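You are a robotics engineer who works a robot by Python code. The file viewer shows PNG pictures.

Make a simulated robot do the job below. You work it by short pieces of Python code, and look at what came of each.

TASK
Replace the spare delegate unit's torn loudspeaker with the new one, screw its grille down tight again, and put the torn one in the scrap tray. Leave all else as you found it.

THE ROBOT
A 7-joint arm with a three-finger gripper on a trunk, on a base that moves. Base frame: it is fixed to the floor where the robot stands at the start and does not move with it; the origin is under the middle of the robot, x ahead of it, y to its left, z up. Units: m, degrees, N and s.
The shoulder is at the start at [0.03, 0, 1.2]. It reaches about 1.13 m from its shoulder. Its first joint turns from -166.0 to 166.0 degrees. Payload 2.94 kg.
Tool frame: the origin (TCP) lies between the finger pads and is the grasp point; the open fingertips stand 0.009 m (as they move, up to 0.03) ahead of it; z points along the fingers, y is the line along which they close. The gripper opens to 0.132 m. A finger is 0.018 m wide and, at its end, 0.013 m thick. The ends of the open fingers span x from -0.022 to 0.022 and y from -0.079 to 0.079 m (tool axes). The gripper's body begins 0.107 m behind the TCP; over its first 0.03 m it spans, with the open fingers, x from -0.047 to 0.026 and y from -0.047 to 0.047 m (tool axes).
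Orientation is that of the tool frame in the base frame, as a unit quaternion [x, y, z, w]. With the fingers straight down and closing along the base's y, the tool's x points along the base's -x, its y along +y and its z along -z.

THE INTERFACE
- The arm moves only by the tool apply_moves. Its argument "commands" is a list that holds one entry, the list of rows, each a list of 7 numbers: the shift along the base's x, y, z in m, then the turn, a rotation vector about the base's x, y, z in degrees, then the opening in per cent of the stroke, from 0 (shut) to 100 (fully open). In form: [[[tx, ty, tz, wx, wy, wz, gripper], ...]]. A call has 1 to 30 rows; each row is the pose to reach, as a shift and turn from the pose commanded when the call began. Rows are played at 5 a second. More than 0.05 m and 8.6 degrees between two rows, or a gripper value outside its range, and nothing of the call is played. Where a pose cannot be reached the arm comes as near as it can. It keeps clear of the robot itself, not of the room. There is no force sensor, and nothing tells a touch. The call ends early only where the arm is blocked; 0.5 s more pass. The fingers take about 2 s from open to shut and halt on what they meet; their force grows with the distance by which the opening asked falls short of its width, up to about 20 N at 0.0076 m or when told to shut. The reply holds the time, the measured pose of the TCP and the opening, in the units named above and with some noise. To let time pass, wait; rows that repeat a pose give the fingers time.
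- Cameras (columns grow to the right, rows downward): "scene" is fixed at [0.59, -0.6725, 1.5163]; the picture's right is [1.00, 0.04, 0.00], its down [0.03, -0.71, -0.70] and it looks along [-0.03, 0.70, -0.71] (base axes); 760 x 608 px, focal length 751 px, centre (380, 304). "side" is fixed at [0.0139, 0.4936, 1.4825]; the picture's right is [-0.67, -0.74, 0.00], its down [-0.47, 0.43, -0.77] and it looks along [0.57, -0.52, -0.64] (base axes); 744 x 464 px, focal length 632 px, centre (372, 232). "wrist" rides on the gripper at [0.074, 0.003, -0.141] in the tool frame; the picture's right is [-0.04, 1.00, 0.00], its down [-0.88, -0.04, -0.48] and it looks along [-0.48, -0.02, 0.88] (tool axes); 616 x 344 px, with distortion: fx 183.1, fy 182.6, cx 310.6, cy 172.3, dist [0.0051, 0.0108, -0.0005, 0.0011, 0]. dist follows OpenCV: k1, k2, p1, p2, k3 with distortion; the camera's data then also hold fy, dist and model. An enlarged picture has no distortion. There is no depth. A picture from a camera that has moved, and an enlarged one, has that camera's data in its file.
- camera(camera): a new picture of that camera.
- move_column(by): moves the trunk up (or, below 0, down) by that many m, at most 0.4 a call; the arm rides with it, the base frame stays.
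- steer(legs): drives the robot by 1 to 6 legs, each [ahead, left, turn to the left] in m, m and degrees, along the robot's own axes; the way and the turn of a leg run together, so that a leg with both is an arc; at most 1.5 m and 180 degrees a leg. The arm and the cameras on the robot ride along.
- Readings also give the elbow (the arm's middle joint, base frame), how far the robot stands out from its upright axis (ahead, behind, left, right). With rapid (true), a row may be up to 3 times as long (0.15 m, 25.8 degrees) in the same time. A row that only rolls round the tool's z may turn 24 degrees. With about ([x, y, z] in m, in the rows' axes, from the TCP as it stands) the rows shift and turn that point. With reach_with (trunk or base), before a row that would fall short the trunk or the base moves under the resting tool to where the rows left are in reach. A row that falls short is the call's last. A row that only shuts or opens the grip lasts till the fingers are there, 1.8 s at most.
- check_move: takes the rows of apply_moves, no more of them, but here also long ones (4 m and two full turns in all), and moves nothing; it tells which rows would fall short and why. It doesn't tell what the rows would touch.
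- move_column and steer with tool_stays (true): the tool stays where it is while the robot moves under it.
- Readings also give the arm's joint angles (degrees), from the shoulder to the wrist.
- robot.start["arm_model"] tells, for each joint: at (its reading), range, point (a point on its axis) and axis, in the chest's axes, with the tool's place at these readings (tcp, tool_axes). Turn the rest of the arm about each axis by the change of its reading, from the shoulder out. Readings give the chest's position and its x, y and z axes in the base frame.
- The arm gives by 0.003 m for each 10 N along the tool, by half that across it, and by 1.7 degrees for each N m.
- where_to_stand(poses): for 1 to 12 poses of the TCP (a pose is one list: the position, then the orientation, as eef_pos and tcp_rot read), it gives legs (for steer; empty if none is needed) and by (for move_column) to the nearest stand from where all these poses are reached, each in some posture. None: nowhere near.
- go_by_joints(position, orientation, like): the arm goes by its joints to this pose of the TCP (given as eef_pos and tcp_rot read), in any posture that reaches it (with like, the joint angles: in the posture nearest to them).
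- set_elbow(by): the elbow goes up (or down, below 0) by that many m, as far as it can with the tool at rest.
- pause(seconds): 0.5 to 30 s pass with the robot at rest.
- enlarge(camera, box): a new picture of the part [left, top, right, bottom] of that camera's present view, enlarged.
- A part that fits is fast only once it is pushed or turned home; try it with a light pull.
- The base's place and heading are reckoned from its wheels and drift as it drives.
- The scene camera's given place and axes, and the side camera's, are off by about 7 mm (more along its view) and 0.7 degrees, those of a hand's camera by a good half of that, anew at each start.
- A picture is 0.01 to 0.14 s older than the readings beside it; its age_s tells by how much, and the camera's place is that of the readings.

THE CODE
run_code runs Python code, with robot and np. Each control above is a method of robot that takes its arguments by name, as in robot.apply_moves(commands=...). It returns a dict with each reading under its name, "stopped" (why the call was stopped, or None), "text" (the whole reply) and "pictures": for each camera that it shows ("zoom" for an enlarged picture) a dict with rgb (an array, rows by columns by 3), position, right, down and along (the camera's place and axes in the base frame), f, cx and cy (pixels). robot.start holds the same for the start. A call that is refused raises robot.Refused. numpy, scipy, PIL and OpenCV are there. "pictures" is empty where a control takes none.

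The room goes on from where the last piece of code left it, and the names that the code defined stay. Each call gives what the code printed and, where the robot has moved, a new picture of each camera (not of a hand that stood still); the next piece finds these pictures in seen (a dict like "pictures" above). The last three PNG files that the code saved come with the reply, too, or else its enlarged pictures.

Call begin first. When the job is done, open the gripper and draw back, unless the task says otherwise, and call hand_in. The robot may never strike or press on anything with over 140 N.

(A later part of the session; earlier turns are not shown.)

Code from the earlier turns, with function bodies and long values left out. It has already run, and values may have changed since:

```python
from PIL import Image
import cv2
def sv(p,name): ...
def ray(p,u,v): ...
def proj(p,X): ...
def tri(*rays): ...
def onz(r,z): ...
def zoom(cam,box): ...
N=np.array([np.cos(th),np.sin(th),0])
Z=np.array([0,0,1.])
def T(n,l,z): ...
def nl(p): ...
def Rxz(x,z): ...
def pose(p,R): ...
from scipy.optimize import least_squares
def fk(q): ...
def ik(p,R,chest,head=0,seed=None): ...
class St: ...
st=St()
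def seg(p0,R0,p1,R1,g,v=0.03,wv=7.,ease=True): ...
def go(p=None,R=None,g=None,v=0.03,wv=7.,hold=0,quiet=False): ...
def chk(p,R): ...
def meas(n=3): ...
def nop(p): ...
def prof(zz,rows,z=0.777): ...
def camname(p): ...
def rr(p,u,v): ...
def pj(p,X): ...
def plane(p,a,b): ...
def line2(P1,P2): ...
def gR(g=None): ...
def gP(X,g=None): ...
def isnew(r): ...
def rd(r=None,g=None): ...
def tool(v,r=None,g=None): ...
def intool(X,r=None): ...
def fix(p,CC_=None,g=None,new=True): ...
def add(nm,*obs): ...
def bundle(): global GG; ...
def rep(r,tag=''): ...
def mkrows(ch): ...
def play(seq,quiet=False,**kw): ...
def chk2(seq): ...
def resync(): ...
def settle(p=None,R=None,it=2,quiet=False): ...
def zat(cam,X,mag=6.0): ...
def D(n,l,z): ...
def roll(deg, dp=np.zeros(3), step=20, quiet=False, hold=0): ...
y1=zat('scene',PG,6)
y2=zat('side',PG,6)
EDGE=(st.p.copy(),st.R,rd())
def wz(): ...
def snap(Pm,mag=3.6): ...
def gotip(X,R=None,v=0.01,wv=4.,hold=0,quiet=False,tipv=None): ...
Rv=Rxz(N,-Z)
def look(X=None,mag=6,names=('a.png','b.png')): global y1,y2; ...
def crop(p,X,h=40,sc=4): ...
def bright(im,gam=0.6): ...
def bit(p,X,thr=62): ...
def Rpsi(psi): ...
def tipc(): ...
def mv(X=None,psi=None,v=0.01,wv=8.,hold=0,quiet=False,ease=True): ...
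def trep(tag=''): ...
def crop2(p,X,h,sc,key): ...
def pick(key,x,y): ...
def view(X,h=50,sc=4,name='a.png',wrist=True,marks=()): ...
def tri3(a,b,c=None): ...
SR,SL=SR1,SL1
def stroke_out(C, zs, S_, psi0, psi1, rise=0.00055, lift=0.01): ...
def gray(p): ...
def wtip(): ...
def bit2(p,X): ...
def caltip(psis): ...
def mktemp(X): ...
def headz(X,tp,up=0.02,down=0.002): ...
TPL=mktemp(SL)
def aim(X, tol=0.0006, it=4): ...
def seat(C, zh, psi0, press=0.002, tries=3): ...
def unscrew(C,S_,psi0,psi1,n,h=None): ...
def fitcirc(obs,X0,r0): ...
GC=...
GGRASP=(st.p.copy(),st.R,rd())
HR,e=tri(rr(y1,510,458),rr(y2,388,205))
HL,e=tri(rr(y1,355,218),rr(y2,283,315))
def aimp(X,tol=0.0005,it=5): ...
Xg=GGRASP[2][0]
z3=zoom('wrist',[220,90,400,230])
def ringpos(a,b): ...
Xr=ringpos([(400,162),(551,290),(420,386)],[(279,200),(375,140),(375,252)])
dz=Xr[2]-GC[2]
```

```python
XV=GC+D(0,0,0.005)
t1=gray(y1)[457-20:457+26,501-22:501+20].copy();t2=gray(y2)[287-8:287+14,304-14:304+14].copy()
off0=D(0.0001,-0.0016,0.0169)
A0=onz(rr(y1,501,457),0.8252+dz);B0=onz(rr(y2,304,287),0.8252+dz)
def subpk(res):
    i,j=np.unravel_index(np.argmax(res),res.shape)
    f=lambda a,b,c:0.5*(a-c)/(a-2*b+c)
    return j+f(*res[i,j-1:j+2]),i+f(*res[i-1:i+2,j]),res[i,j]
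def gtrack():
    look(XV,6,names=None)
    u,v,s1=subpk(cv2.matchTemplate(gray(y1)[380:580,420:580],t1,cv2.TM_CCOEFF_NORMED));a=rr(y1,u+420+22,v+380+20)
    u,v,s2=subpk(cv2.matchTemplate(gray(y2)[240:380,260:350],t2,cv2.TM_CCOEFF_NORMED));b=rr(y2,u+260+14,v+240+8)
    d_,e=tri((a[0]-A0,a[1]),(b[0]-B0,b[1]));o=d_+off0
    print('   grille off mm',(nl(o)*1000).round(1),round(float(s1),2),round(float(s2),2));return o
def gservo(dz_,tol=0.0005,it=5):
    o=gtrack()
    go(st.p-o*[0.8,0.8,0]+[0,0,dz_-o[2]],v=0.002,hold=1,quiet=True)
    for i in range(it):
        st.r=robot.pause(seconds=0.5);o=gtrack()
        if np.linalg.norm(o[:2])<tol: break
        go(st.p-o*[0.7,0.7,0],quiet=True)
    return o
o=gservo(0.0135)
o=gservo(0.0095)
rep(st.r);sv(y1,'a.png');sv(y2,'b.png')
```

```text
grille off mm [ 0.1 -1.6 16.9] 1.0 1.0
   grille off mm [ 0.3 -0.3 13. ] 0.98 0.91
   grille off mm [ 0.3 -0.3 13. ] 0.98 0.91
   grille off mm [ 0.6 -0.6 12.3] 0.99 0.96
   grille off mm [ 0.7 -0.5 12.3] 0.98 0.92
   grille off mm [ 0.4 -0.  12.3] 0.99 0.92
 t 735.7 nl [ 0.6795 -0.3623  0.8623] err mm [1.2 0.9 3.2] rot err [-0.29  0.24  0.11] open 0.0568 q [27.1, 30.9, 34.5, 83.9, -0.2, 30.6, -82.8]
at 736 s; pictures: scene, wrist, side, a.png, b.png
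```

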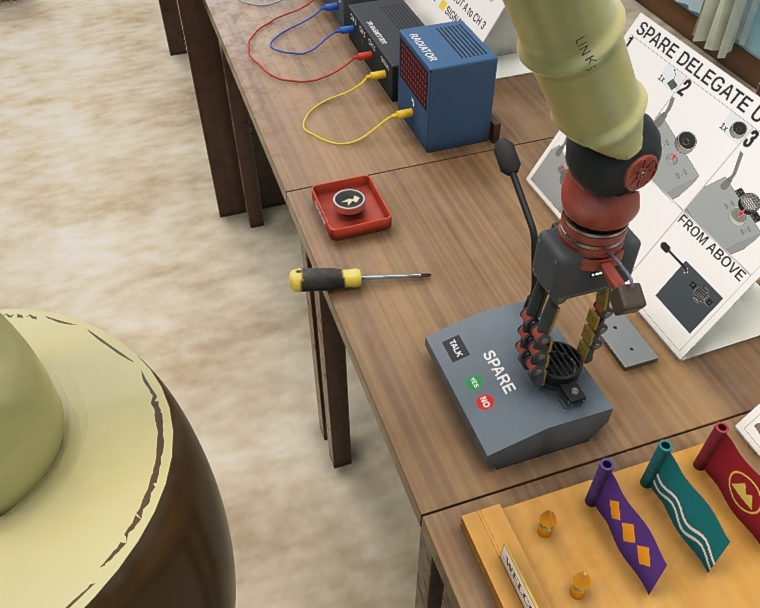

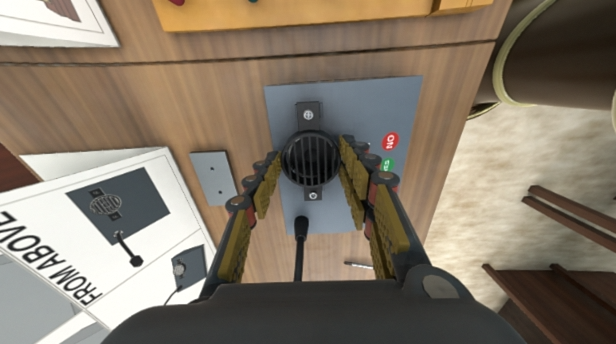

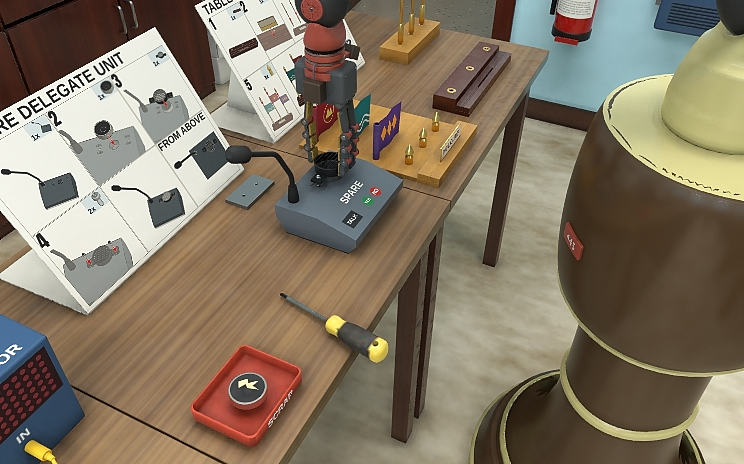

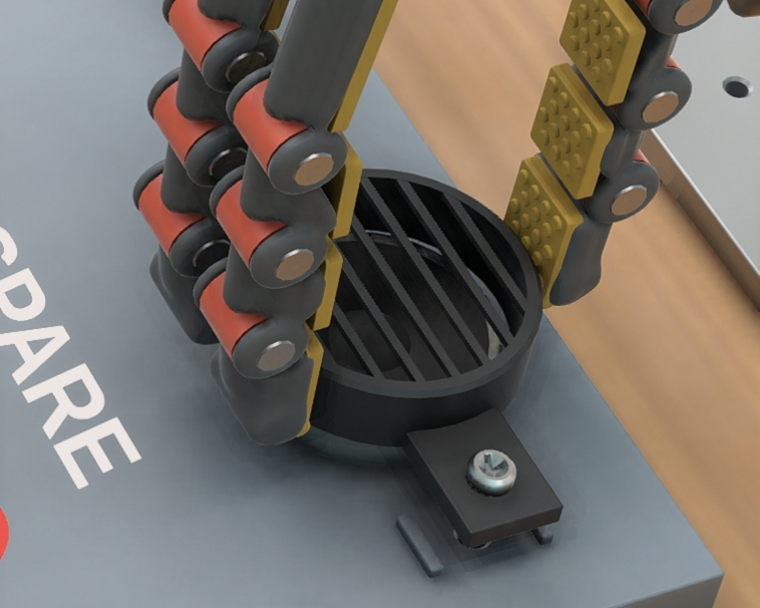

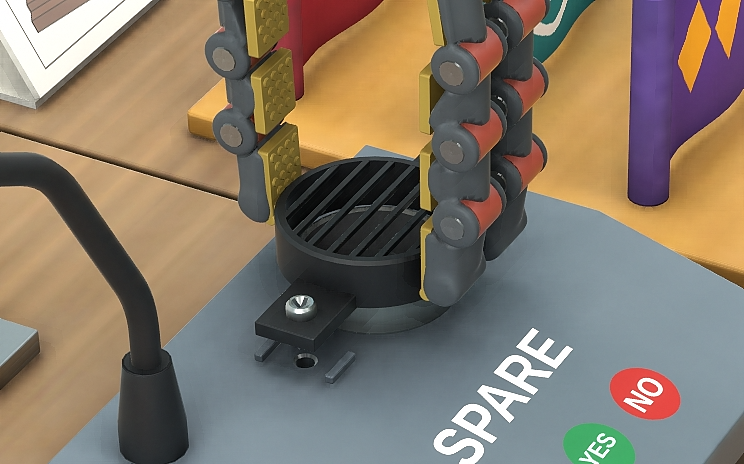

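```python
go(st.p+D(0,0,0.0015),quiet=True);o=gtrack()
for k in range(6):
    tgt=D(-0.0003,0.0001,0)
    go(st.p-(o-tgt)*[0.8,0.8,0],hold=1,quiet=True);o=gtrack()
    if o[2]<0.0115: break
rep(st.r);sv(y1,'a.png');sv(y2,'b.png')
```

```text
grille off mm [-1.1  1.  10.3] 0.97 0.92
   grille off mm [-0.9  0.4 10.9] 0.97 0.95
 t 737.0 nl [ 0.6794 -0.3622  0.8601] err mm [ 0.5  1.6 -0.5] rot err [-0.33  0.09 -0.05] open 0.0568 q [27.1, 30.7, 34.7, 84.2, -0.2, 30.2, -82.7]
at 737 s; pictures: scene, wrist, side, a.png, b.png
```

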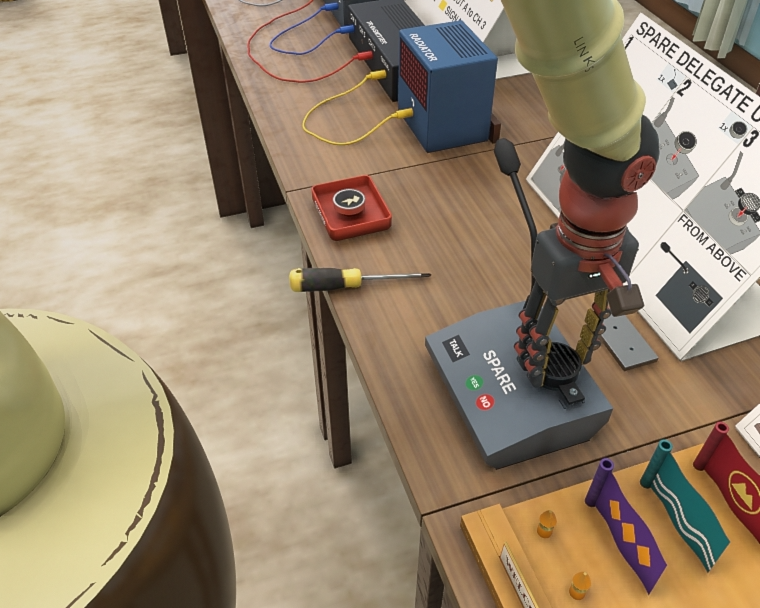

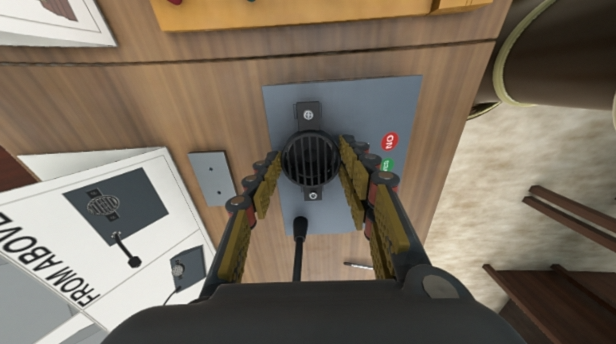

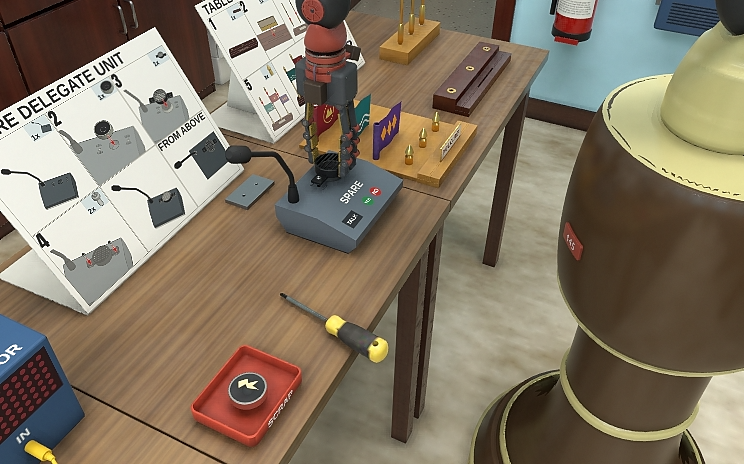

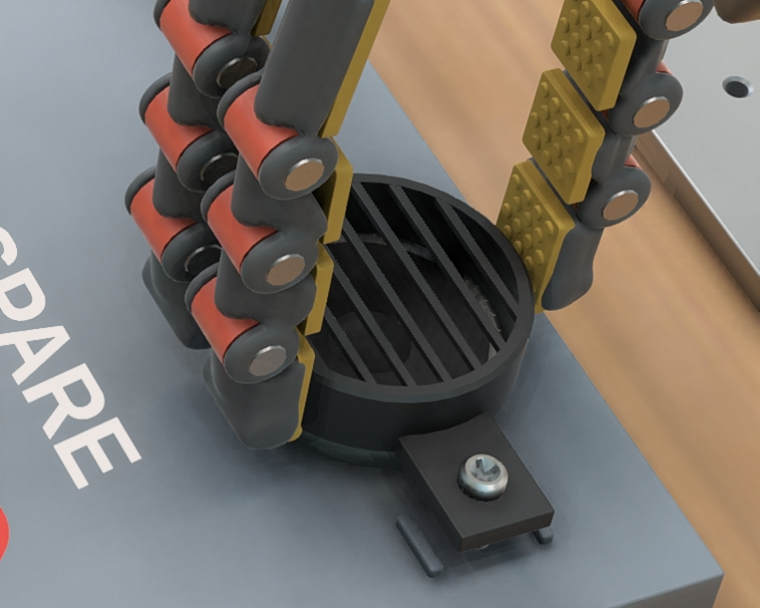

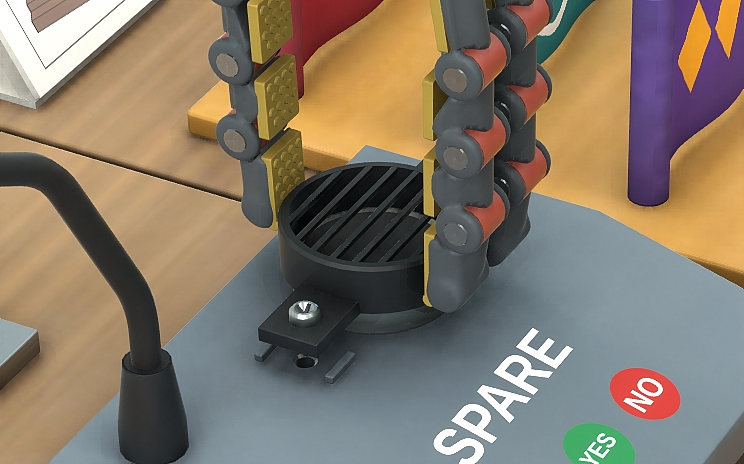

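```python
rows=[]
def tabs():
    return np.hstack([crop2(zat('scene',HR,6),HR+D(0,0,0.01),70,2,'a'),crop2(zat('side',HL,6),HL+D(0,0,0.01),47,3,'b')[:280]])
for dz_ in (0.008,0.006,0.004):
    go(st.p-(o-D(0.0002,-0.0001,0))*[0.6,0.6,0]+[0,0,dz_-o[2]],v=0.0015,hold=1,quiet=True);o=gtrack();rep(st.r)
    rows.append(tabs())
    if o[2]>dz_+0.0012: break
Image.fromarray(np.vstack(rows)).save('a.png')
```

```text
grille off mm [ 0.6 -0.2  8.8] 0.98 0.89
 t 738.3 nl [ 0.6802 -0.3622  0.8586] err mm [0.6 1.9 0.9] rot err [-0.33  0.09 -0.05] open 0.0568 q [27.1, 31.1, 34.7, 83.9, -0.2, 30.1, -82.7] 
   grille off mm [ 0.  -0.6  5.5] 0.97 0.92
 t 739.1 nl [ 0.6784 -0.3619  0.8552] err mm [-0.9  2.2  0.4] rot err [-0.33  0.09 -0.05] open 0.0568 q [27.2, 31.4, 34.8, 83.8, -0.2, 29.8, -82.7] 
   grille off mm [ 0.5 -0.4  4.5] 0.96 0.91
 t 739.5 nl [ 0.6788 -0.3627  0.8541] err mm [-0.6  1.1  0.7] rot err [-0.33  0.09 -0.05] open 0.0568 q [27.2, 31.5, 34.8, 83.7, -0.2, 29.8, -82.7]
at 740 s; pictures: scene, wrist, side, a.png
```

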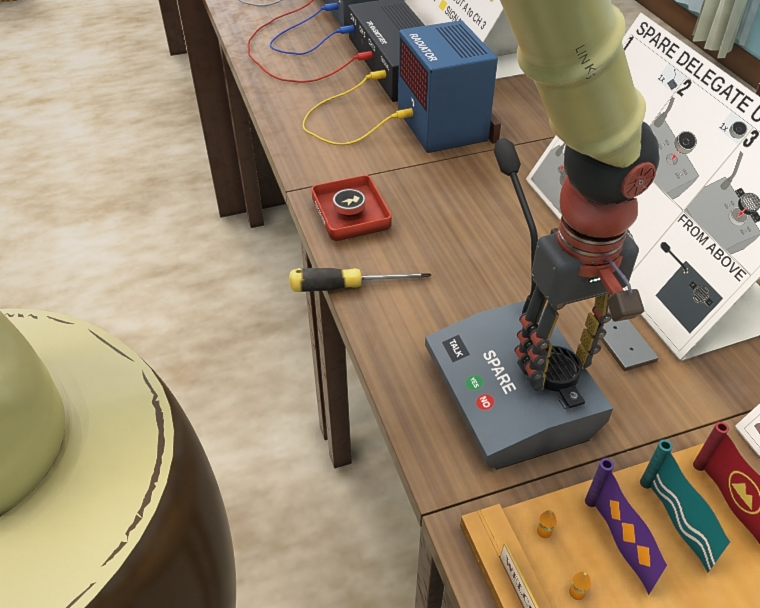

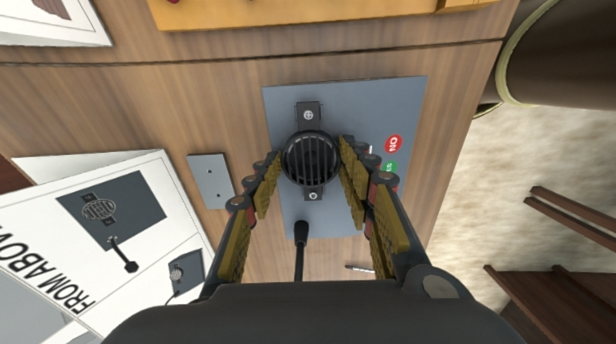

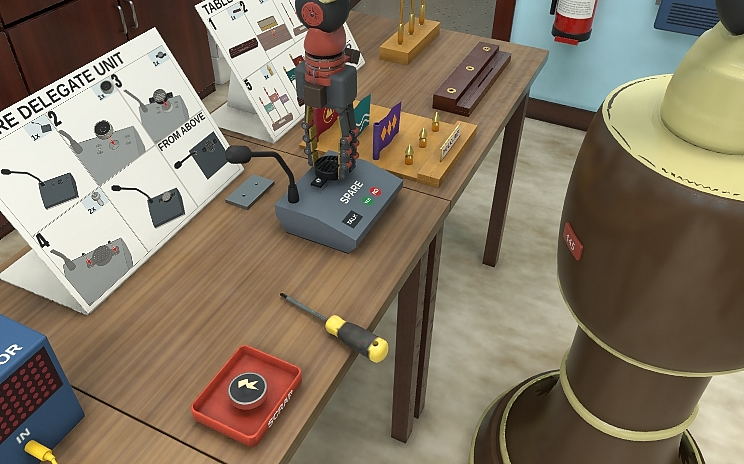

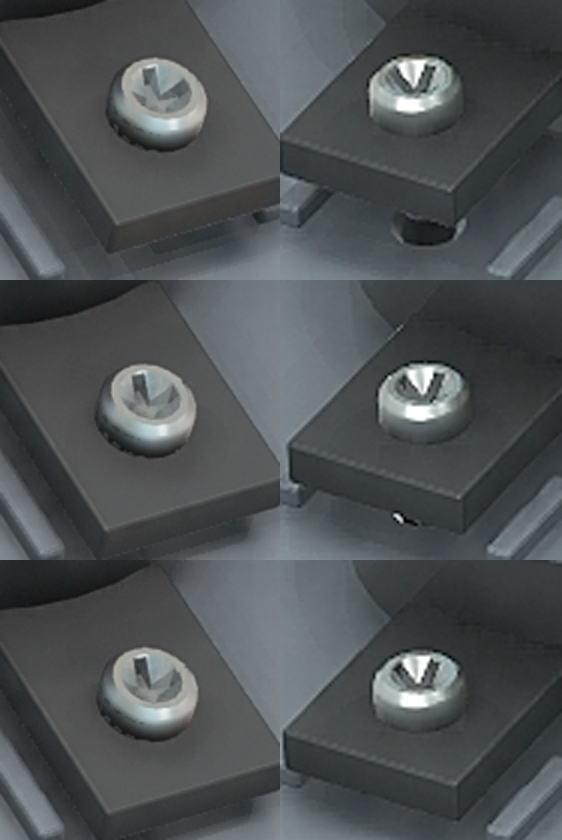

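```python
go(st.p+D(-0.0003,0.0003,-0.0025),v=0.001,hold=1)
go(st.p+D(0,0,-0.003),v=0.001,hold=2)
look(XV,6)
```

```text
t 740.9 nl [ 0.678  -0.3622  0.8518] err mm [-1.1  1.3  0.9] rot err [-0.2   0.31 -0.05] open 0.0568 q [27.0, 31.8, 34.8, 83.5, -0.3, 29.8, -82.6] 
 t 742.6 nl [ 0.6785 -0.3612  0.8495] err mm [-0.7  2.3  1.6] rot err [-0.29  0.24 -0.05] open 0.0568 q [27.1, 32.1, 34.9, 83.3, -0.2, 29.7, -82.7]
at 743 s; pictures: scene, wrist, side, a.png, b.png
```

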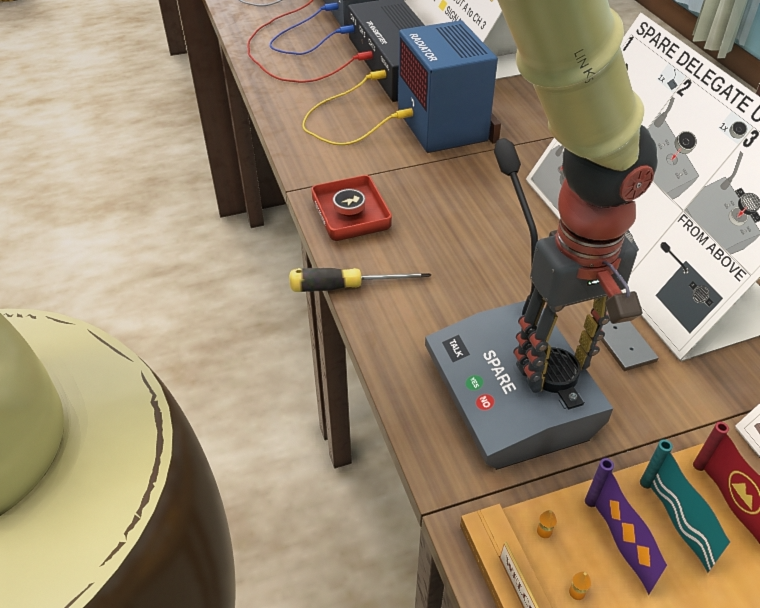

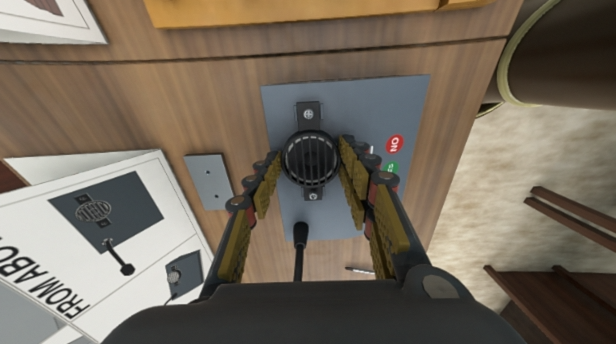

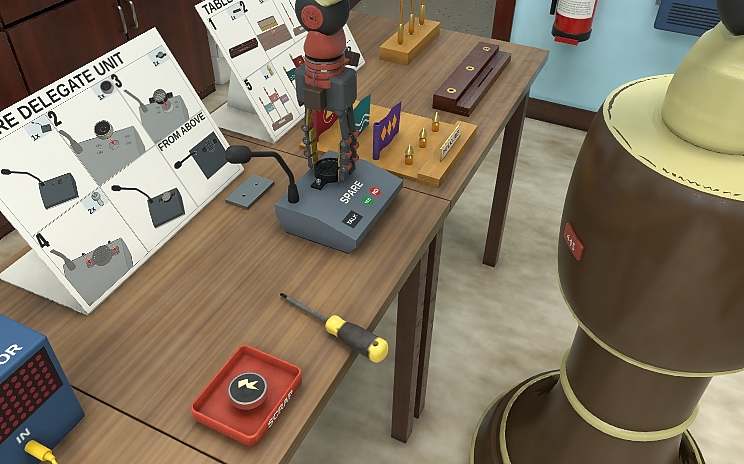

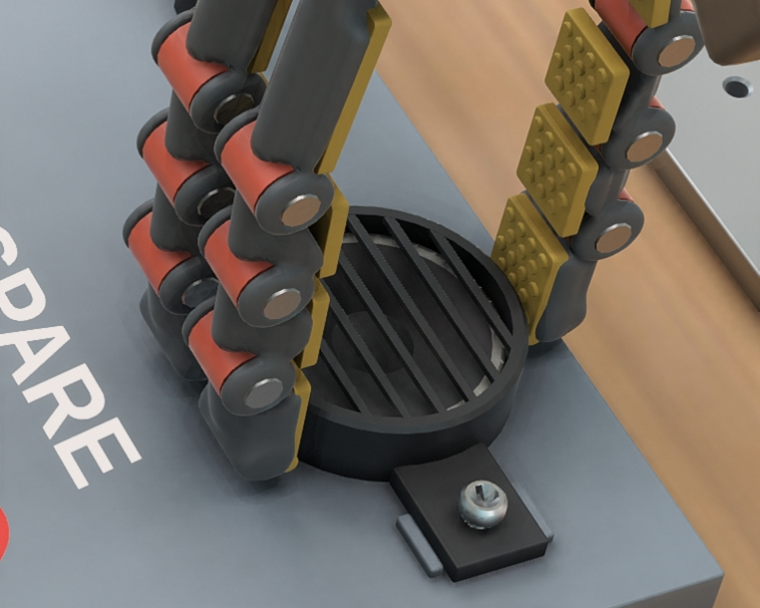

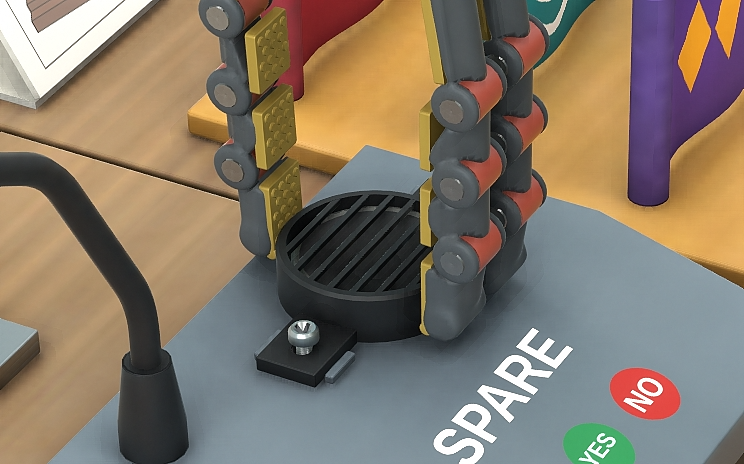

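```python
go(st.p+D(-0.0003,-0.0008,0.0006),hold=2)
go(g=54,hold=4)
go(st.p+D(0,0,0.06),v=0.008,quiet=True)
go(T(0.56,-0.36,0.96),v=0.02)
look(XV,6)
print(headz(SL,TPL),headz(SR,TPL))
```

```text
t 743.3 nl [ 0.6784 -0.3617  0.8495] err mm [-0.4  2.6  1. ] rot err [-0.29  0.24 -0.05] open 0.0568 q [27.1, 32.0, 34.9, 83.4, -0.1, 29.6, -82.8] 
 t 744.9 nl [ 0.6781 -0.3621  0.8489] err mm [-0.8  2.2  0.4] rot err [-0.13  0.21 -0.05] open 0.0707 q [27.2, 32.0, 35.0, 83.5, -0.1, 29.6, -82.9] 
 t 749.5 nl [ 0.5599 -0.3571  0.9607] err mm [-0.1  2.9  0.7] rot err [-0.23  0.15  0.11] open 0.0707 q [24.7, 8.7, 36.9, 104.6, -0.2, 29.7, -80.4] 
(0.00315, 0.94) (0.00375, 0.85)
at 750 s; pictures: scene, wrist, side, a.png, b.png
```

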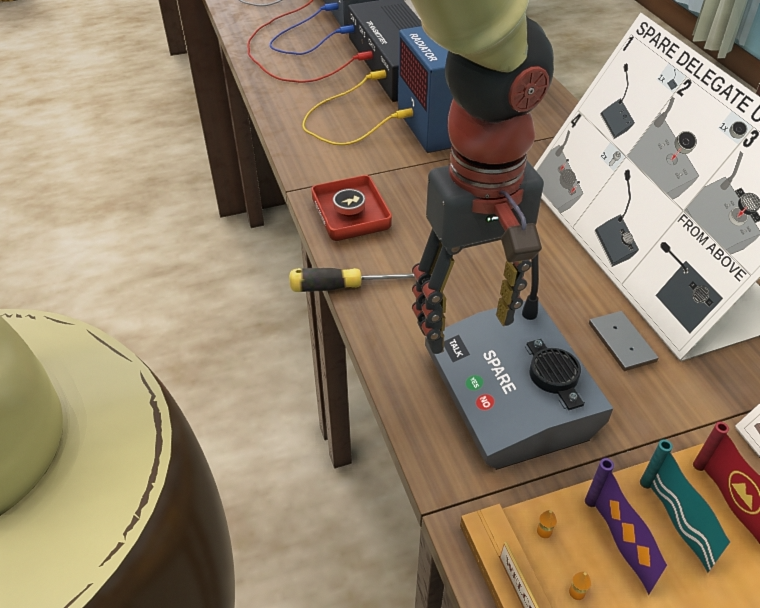

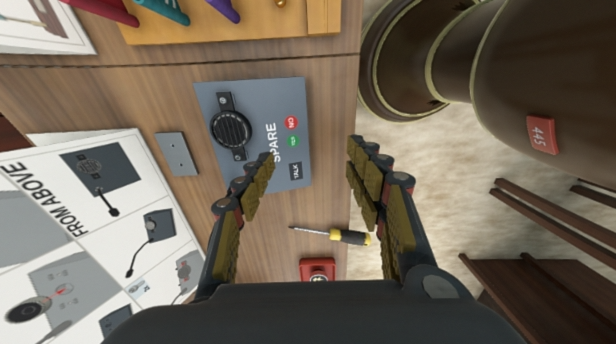

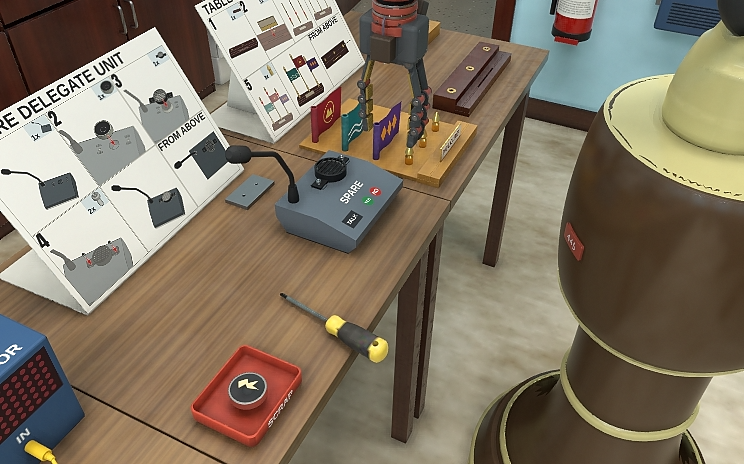

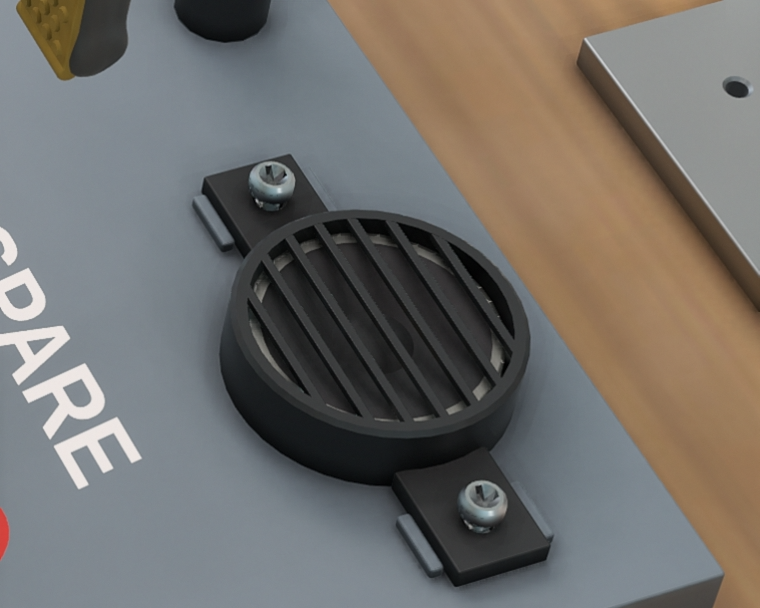

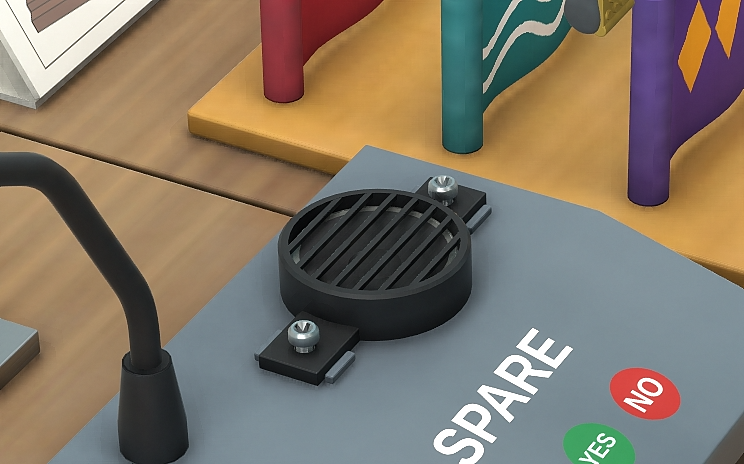

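```python
go(T(0.52,-0.09,0.97),g=42,v=0.03,quiet=True)
roll(-90,step=15)
go(T(0.47,-0.08,0.93),Rv,quiet=True)
Rg=EDGE[1]
print(chk2([(T(0.47,-0.08,0.93),Rxz(Z,N-Z)),(T(0.46,-0.08,0.91),Rg),(T(0.38,-0.056,0.85),Rg),(T(0.38,-0.056,0.785),Rg),(EDGE[0],Rg)]))
go(T(0.46,-0.08,0.91),Rg,wv=5)
go(T(0.38,-0.056,0.85),quiet=True)
go(T(0.38,-0.056,0.782),v=0.015)
look(T(0.51,-0.08,0.775),3.5)
```

```text
t 754.5 nl [ 0.5196 -0.0891  0.9692] err mm [-0.4  0.9 -0.8] rot err [-0.12  0.04  0.29] open 0.055 q [-5.2, 16.4, 33.3, 93.7, -0.2, 36.4, -140.8] 
every row is in reach
 t 760.3 nl [ 0.458  -0.0791  0.9102] err mm [-2.   0.9  0.2] rot err [-0.33  0.16  0.22] open 0.055 q [-42.2, 20.2, 87.5, 58.4, -91.2, 85.6, -13.6] 
 t 763.7 nl [ 0.379  -0.0558  0.781 ] err mm [-1.   0.2 -1. ] rot err [-0.37  0.08 -0.12] open 0.055 q [-53.3, 48.2, 78.5, 43.9, -80.6, 87.5, -9.0]
at 764 s; pictures: scene, wrist, side, a.png, b.png
```

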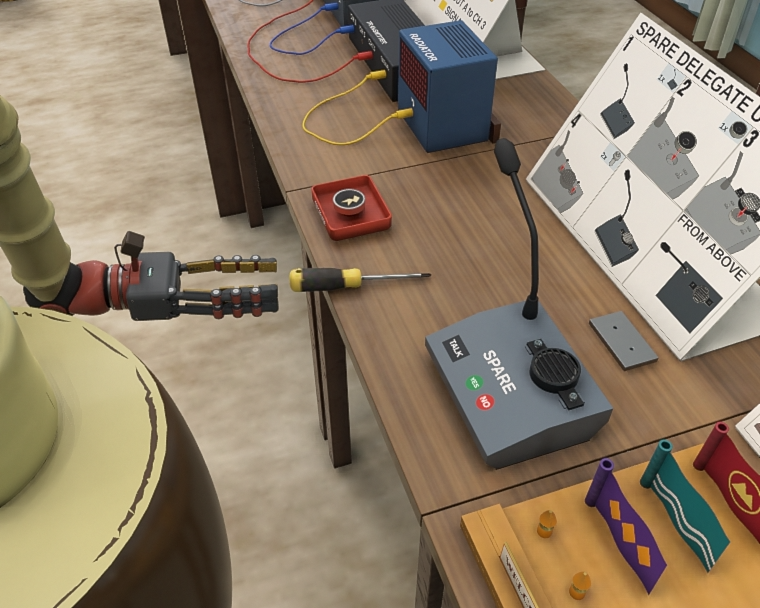

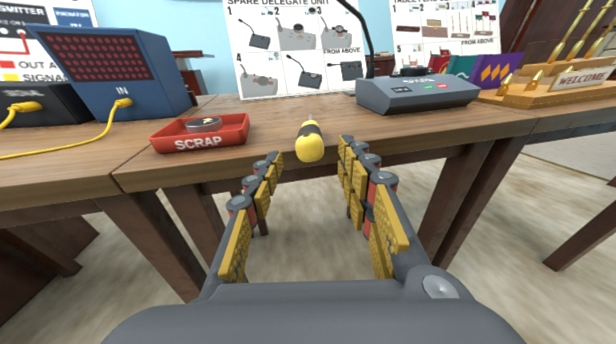

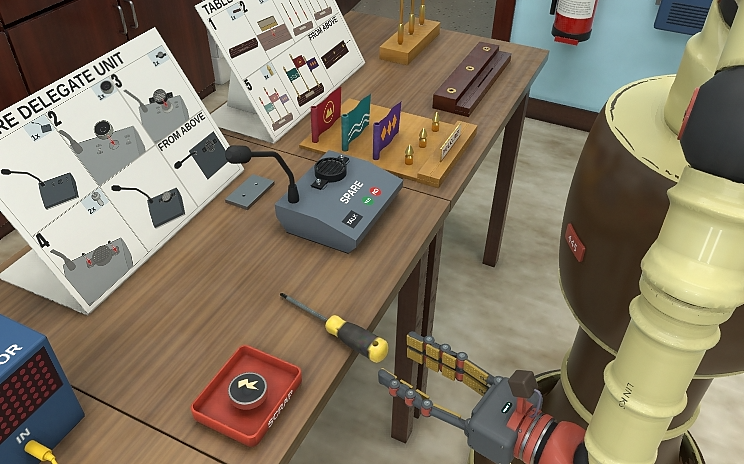

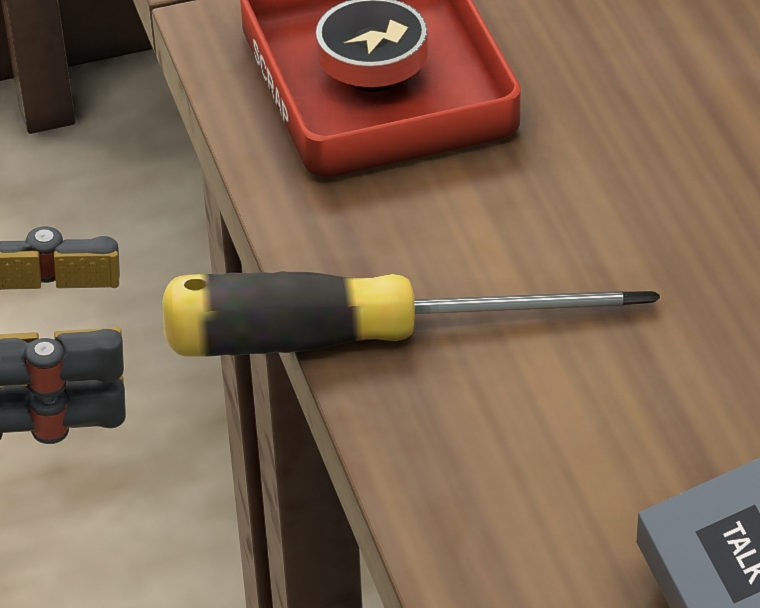

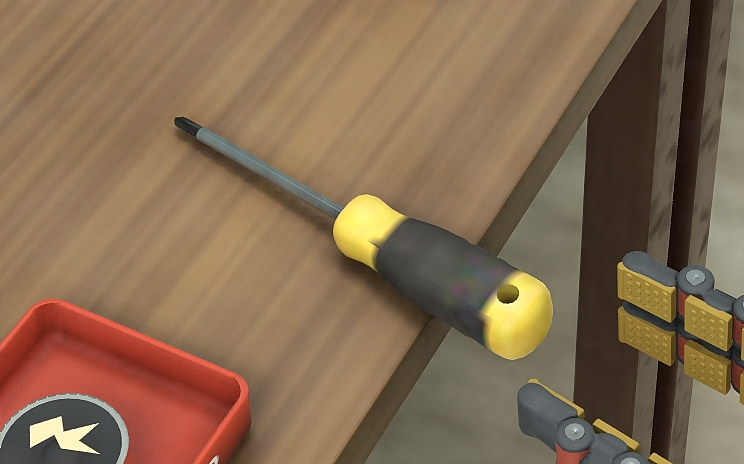

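```python
tip,e=tri(rr(y1,660,296),rr(y2,175,120));print(nl(tip),e)
X,d=line2(plane(y1,(418,307),(620,298)),plane(y2,(202,135),(337,210)))
d*=np.sign(d@N);print('dir',nl(d),np.degrees(np.arcsin(d[2])))
for a,b in [((44,236),(575,431)),((44,348),(696,277))]: print(intool(tri(rr(y1,*a),rr(y2,*b))[0]))
dS=d.copy();Rg=Rxz(Z,dS)
PG=tip-dS*(0.205-0.0225)+D(0,0.0005,-0.0012)
print(nl(PG),'finger corner n',nl(PG+Rg.apply([-0.022,0.0165,0.03])))
go(PG-dS*0.062,Rg,v=0.01,quiet=True)
go(PG-dS*0.003,v=0.008,hold=1,quiet=True)
settle(PG,Rg)
look(PG,6)
sv(wz(),'c.png')
```

```text
[ 0.6241 -0.1039  0.7657] [0. 0.]
dir [ 0.9791 -0.1912 -0.0695] -3.984711847393077
[ 0.0123 -0.0412 -0.0013]
[ 0.0255  0.0385 -0.0012]
[ 0.4454 -0.0685  0.7772] finger corner n [ 0.4701 -0.0901  0.7532]
 t 767.9 nl [ 0.4462 -0.0681  0.7763] err mm [ 0.6  1.9 -0.8] rot err [-0.38  0.06 -0.06] open 0.055 q [-44.3, 48.1, 79.7, 43.2, -89.3, 86.0, -9.0]
at 768 s; pictures: scene, wrist, side, a.png, b.png, c.png
```

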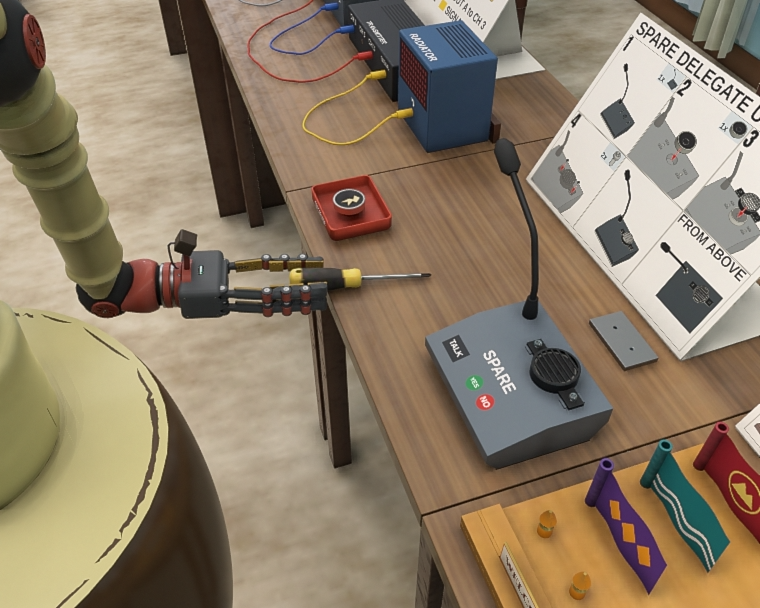

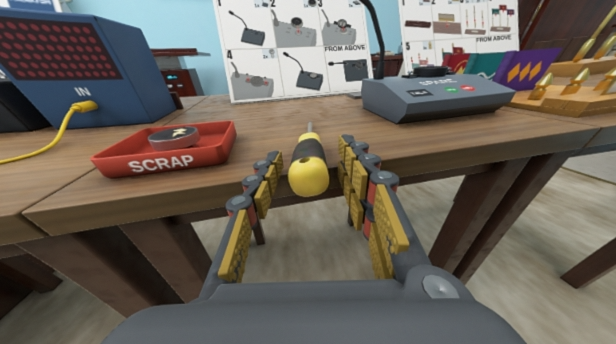

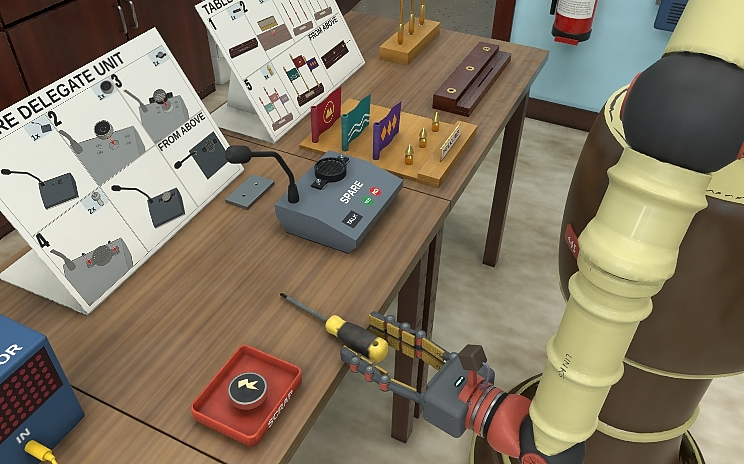

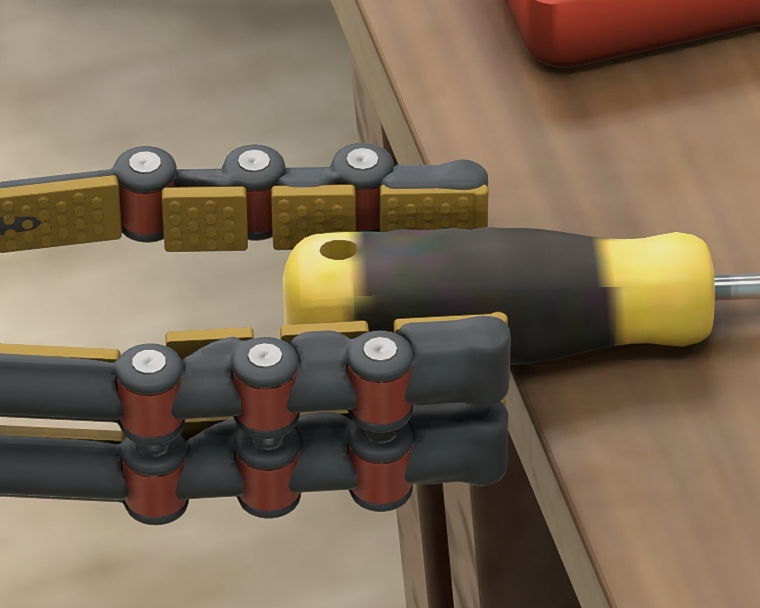

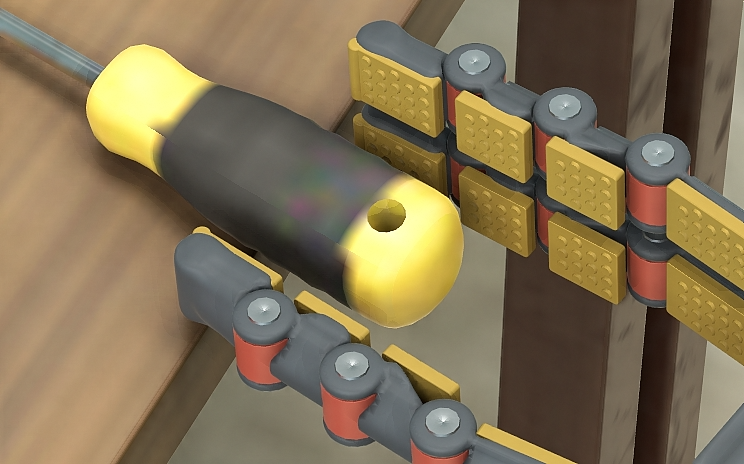

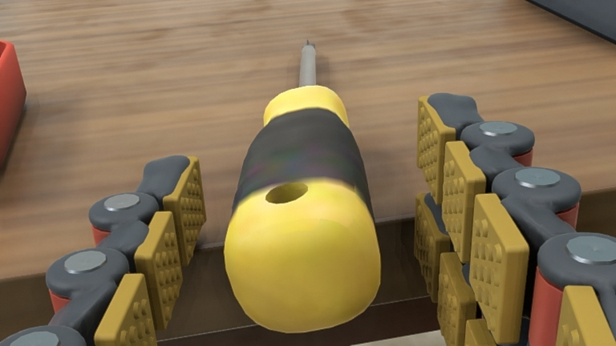

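```python
go(st.p+D(0,0.001,0.0002),hold=1,quiet=True)
go(g=0,hold=3)
EDGE=(st.p.copy(),st.R,rd())
go(st.p+D(0,0,0.006),v=0.002,hold=1)
rep(robot.pause(seconds=1.5))
sv(wz(),'c.png')
```

```text
t 770.2 nl [ 0.4451 -0.0673  0.7765] err mm [-0.6  1.7 -0.8] rot err [-0.25 -0.06 -0.22] open 0.0334 q [-44.4, 48.3, 79.4, 43.0, -89.3, 86.2, -9.2] 
 t 771.7 nl [ 0.4458 -0.0672  0.783 ] err mm [ 0.1  1.8 -0.3] rot err [-0.28  0.11 -0.13] open 0.0334 q [-44.3, 46.9, 79.9, 44.0, -89.3, 86.0, -9.1] 
 t 773.2 nl [ 0.4457 -0.067   0.783 ] err mm [ 0.1  2.  -0.3] rot err [-0.28  0.11 -0.13] open 0.0334 q [-44.3, 46.9, 79.8, 44.0, -89.3, 86.0, -9.2]
at 773 s; pictures: scene, wrist, side, c.png
```

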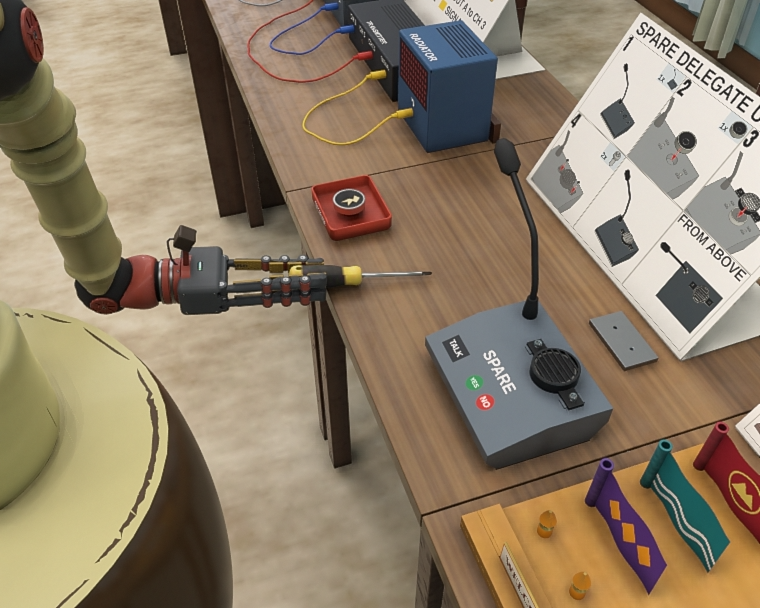

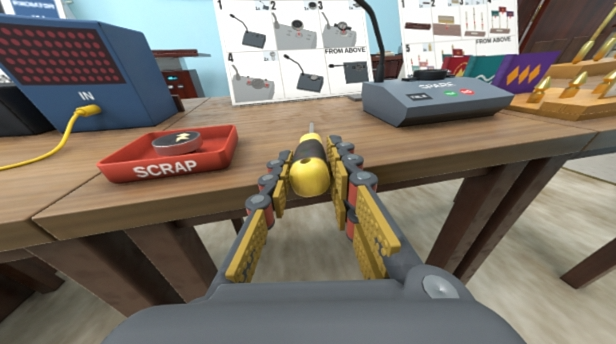

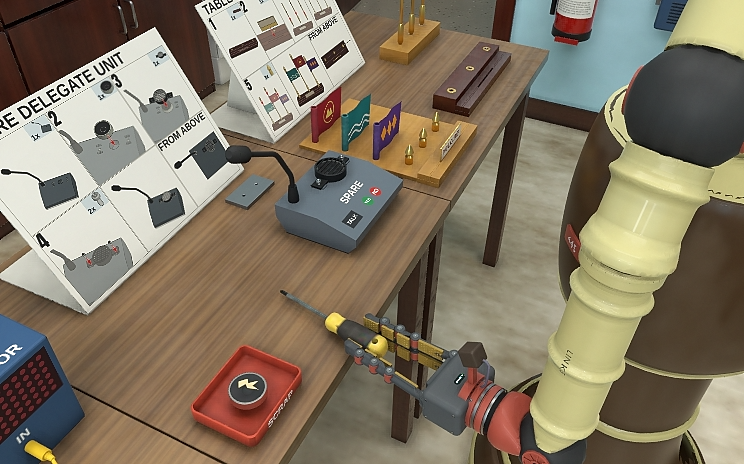

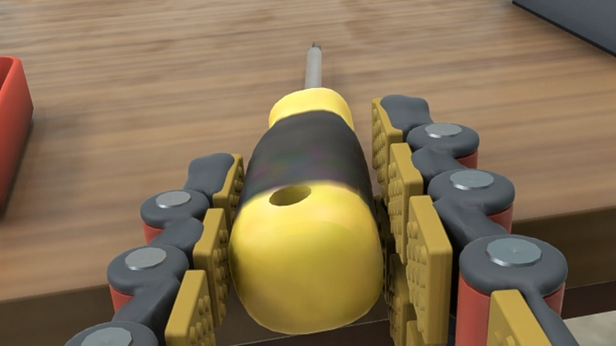

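```python
TIP=np.array([0.0,0.002,0.183])
go(st.p+D(0,0,0.016),v=0.003,quiet=True)
gotip(T(0.61,-0.10,0.785),Rxz(Z,N-0.7*Z),wv=2)
assert st.r['opening']>0.03
gotip(T(0.57,-0.09,0.80),Rv,wv=2.5)
st.psi=21.1
mv(T(0.57,-0.09,0.87),psi=4,v=0.02,quiet=True)
mv(T(0.57,-0.40,0.87),v=0.03,quiet=True)
mv(T(0.63,-0.415,0.85),v=0.015)
x=caltip([4,-86,-176,-266])
```

```text
t 779.5 nl [ 0.4584 -0.0947  0.8895] err mm [-1.7  3.3 -0.5] rot err [-0.12  0.04 -0.2 ] open 0.0334 q [-33.1, -1.7, 83.2, 84.0, -101.9, 50.7, -17.3] 
 t 785.0 nl [ 0.5682 -0.0867  0.9833] err mm [-1.8  1.3  0.3] rot err [-0.08 -0.32  0.07] open 0.0334 q [-2.4, 29.3, 12.7, 99.7, -0.2, 37.8, -143.3] 
 t 791.9 psi 4 tip [ 0.6296 -0.4124  0.8509] err mm [-0.4  2.6  0.9] roterr [ 0.1 -0.  -0.1] open 0.0334 j7 -160.5
4 1111 566 [-0.0006  0.0023  0.1765] [0.0001 0.0001] vs cmd [-0.7  2.6  7.4]
-86 1095 575 [-0.0013  0.0046  0.1773] [0.0001 0.0001] vs cmd [-2.7  2.5  6.6]
-176 1057 587 [0.0018 0.004  0.1768] [0.0001 0.0001] vs cmd [-2.1  2.9  6.3]
-266 1066 564 [0.0011 0.0011 0.1769] [0.0001 0.0001] vs cmd [-1.2  3.6  6.4]
tool xy [0.0003 0.003 ] bias [-0.0011  0.0014 -0.0002] res [-0.6  0.3 -0.4  0.2 -0.5  0.4  0.1  0.  -0.1  0.4  0.2  0. ]
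at 803 s; pictures: scene, wrist, side, a.png
```

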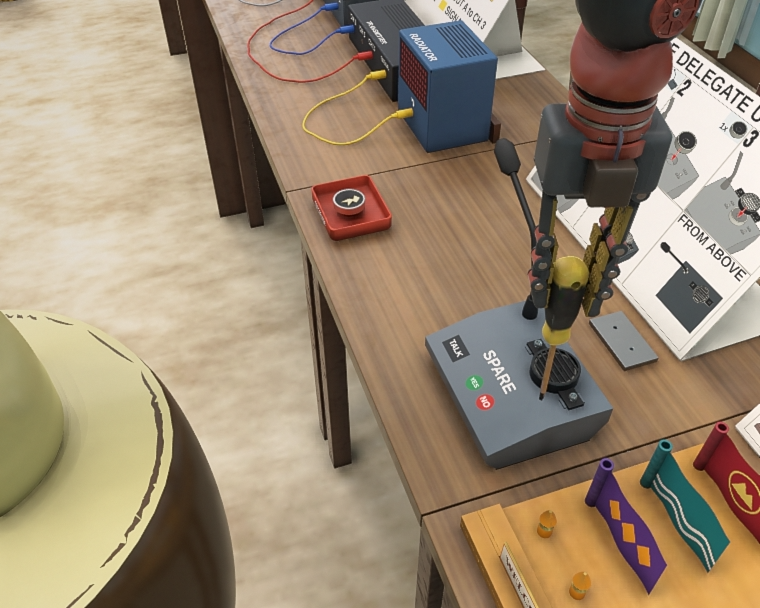

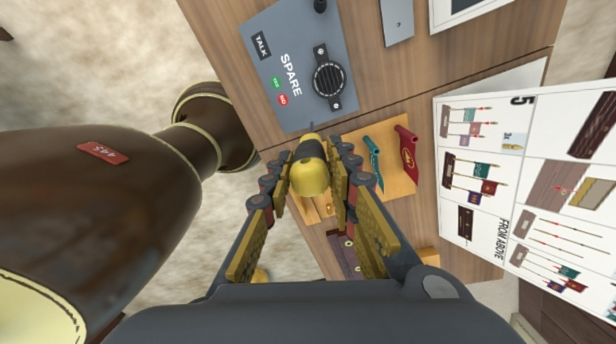

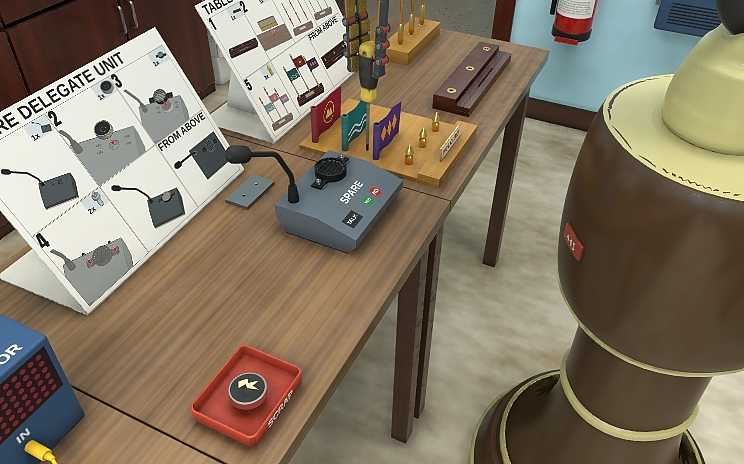

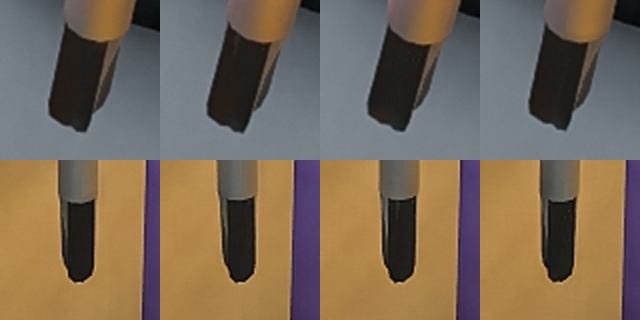

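```python
TIP=np.array([0.0003,0.003,0.1836])
st.p=st.p+D(-0.0008,0.0018,0)
CRr=np.array([0.6786,-0.4048]);CLl=np.array([0.6775,-0.3197])
mv(T(*CRr,0.85),psi=6,v=0.008,wv=8.3)
view(SR+D(0,0,0.003),30,7,marks=[(SR+D(0,0,0.003),(255,0,0))]);
```

```text
t 811.1 psi 6 tip [ 0.6785 -0.4047  0.8505] err mm [-0.1  0.1  0.5] roterr [-0.1  0.2  0.1] open 0.0334 j7 -161.6
at 811 s; pictures: scene, wrist, side, a.png
```

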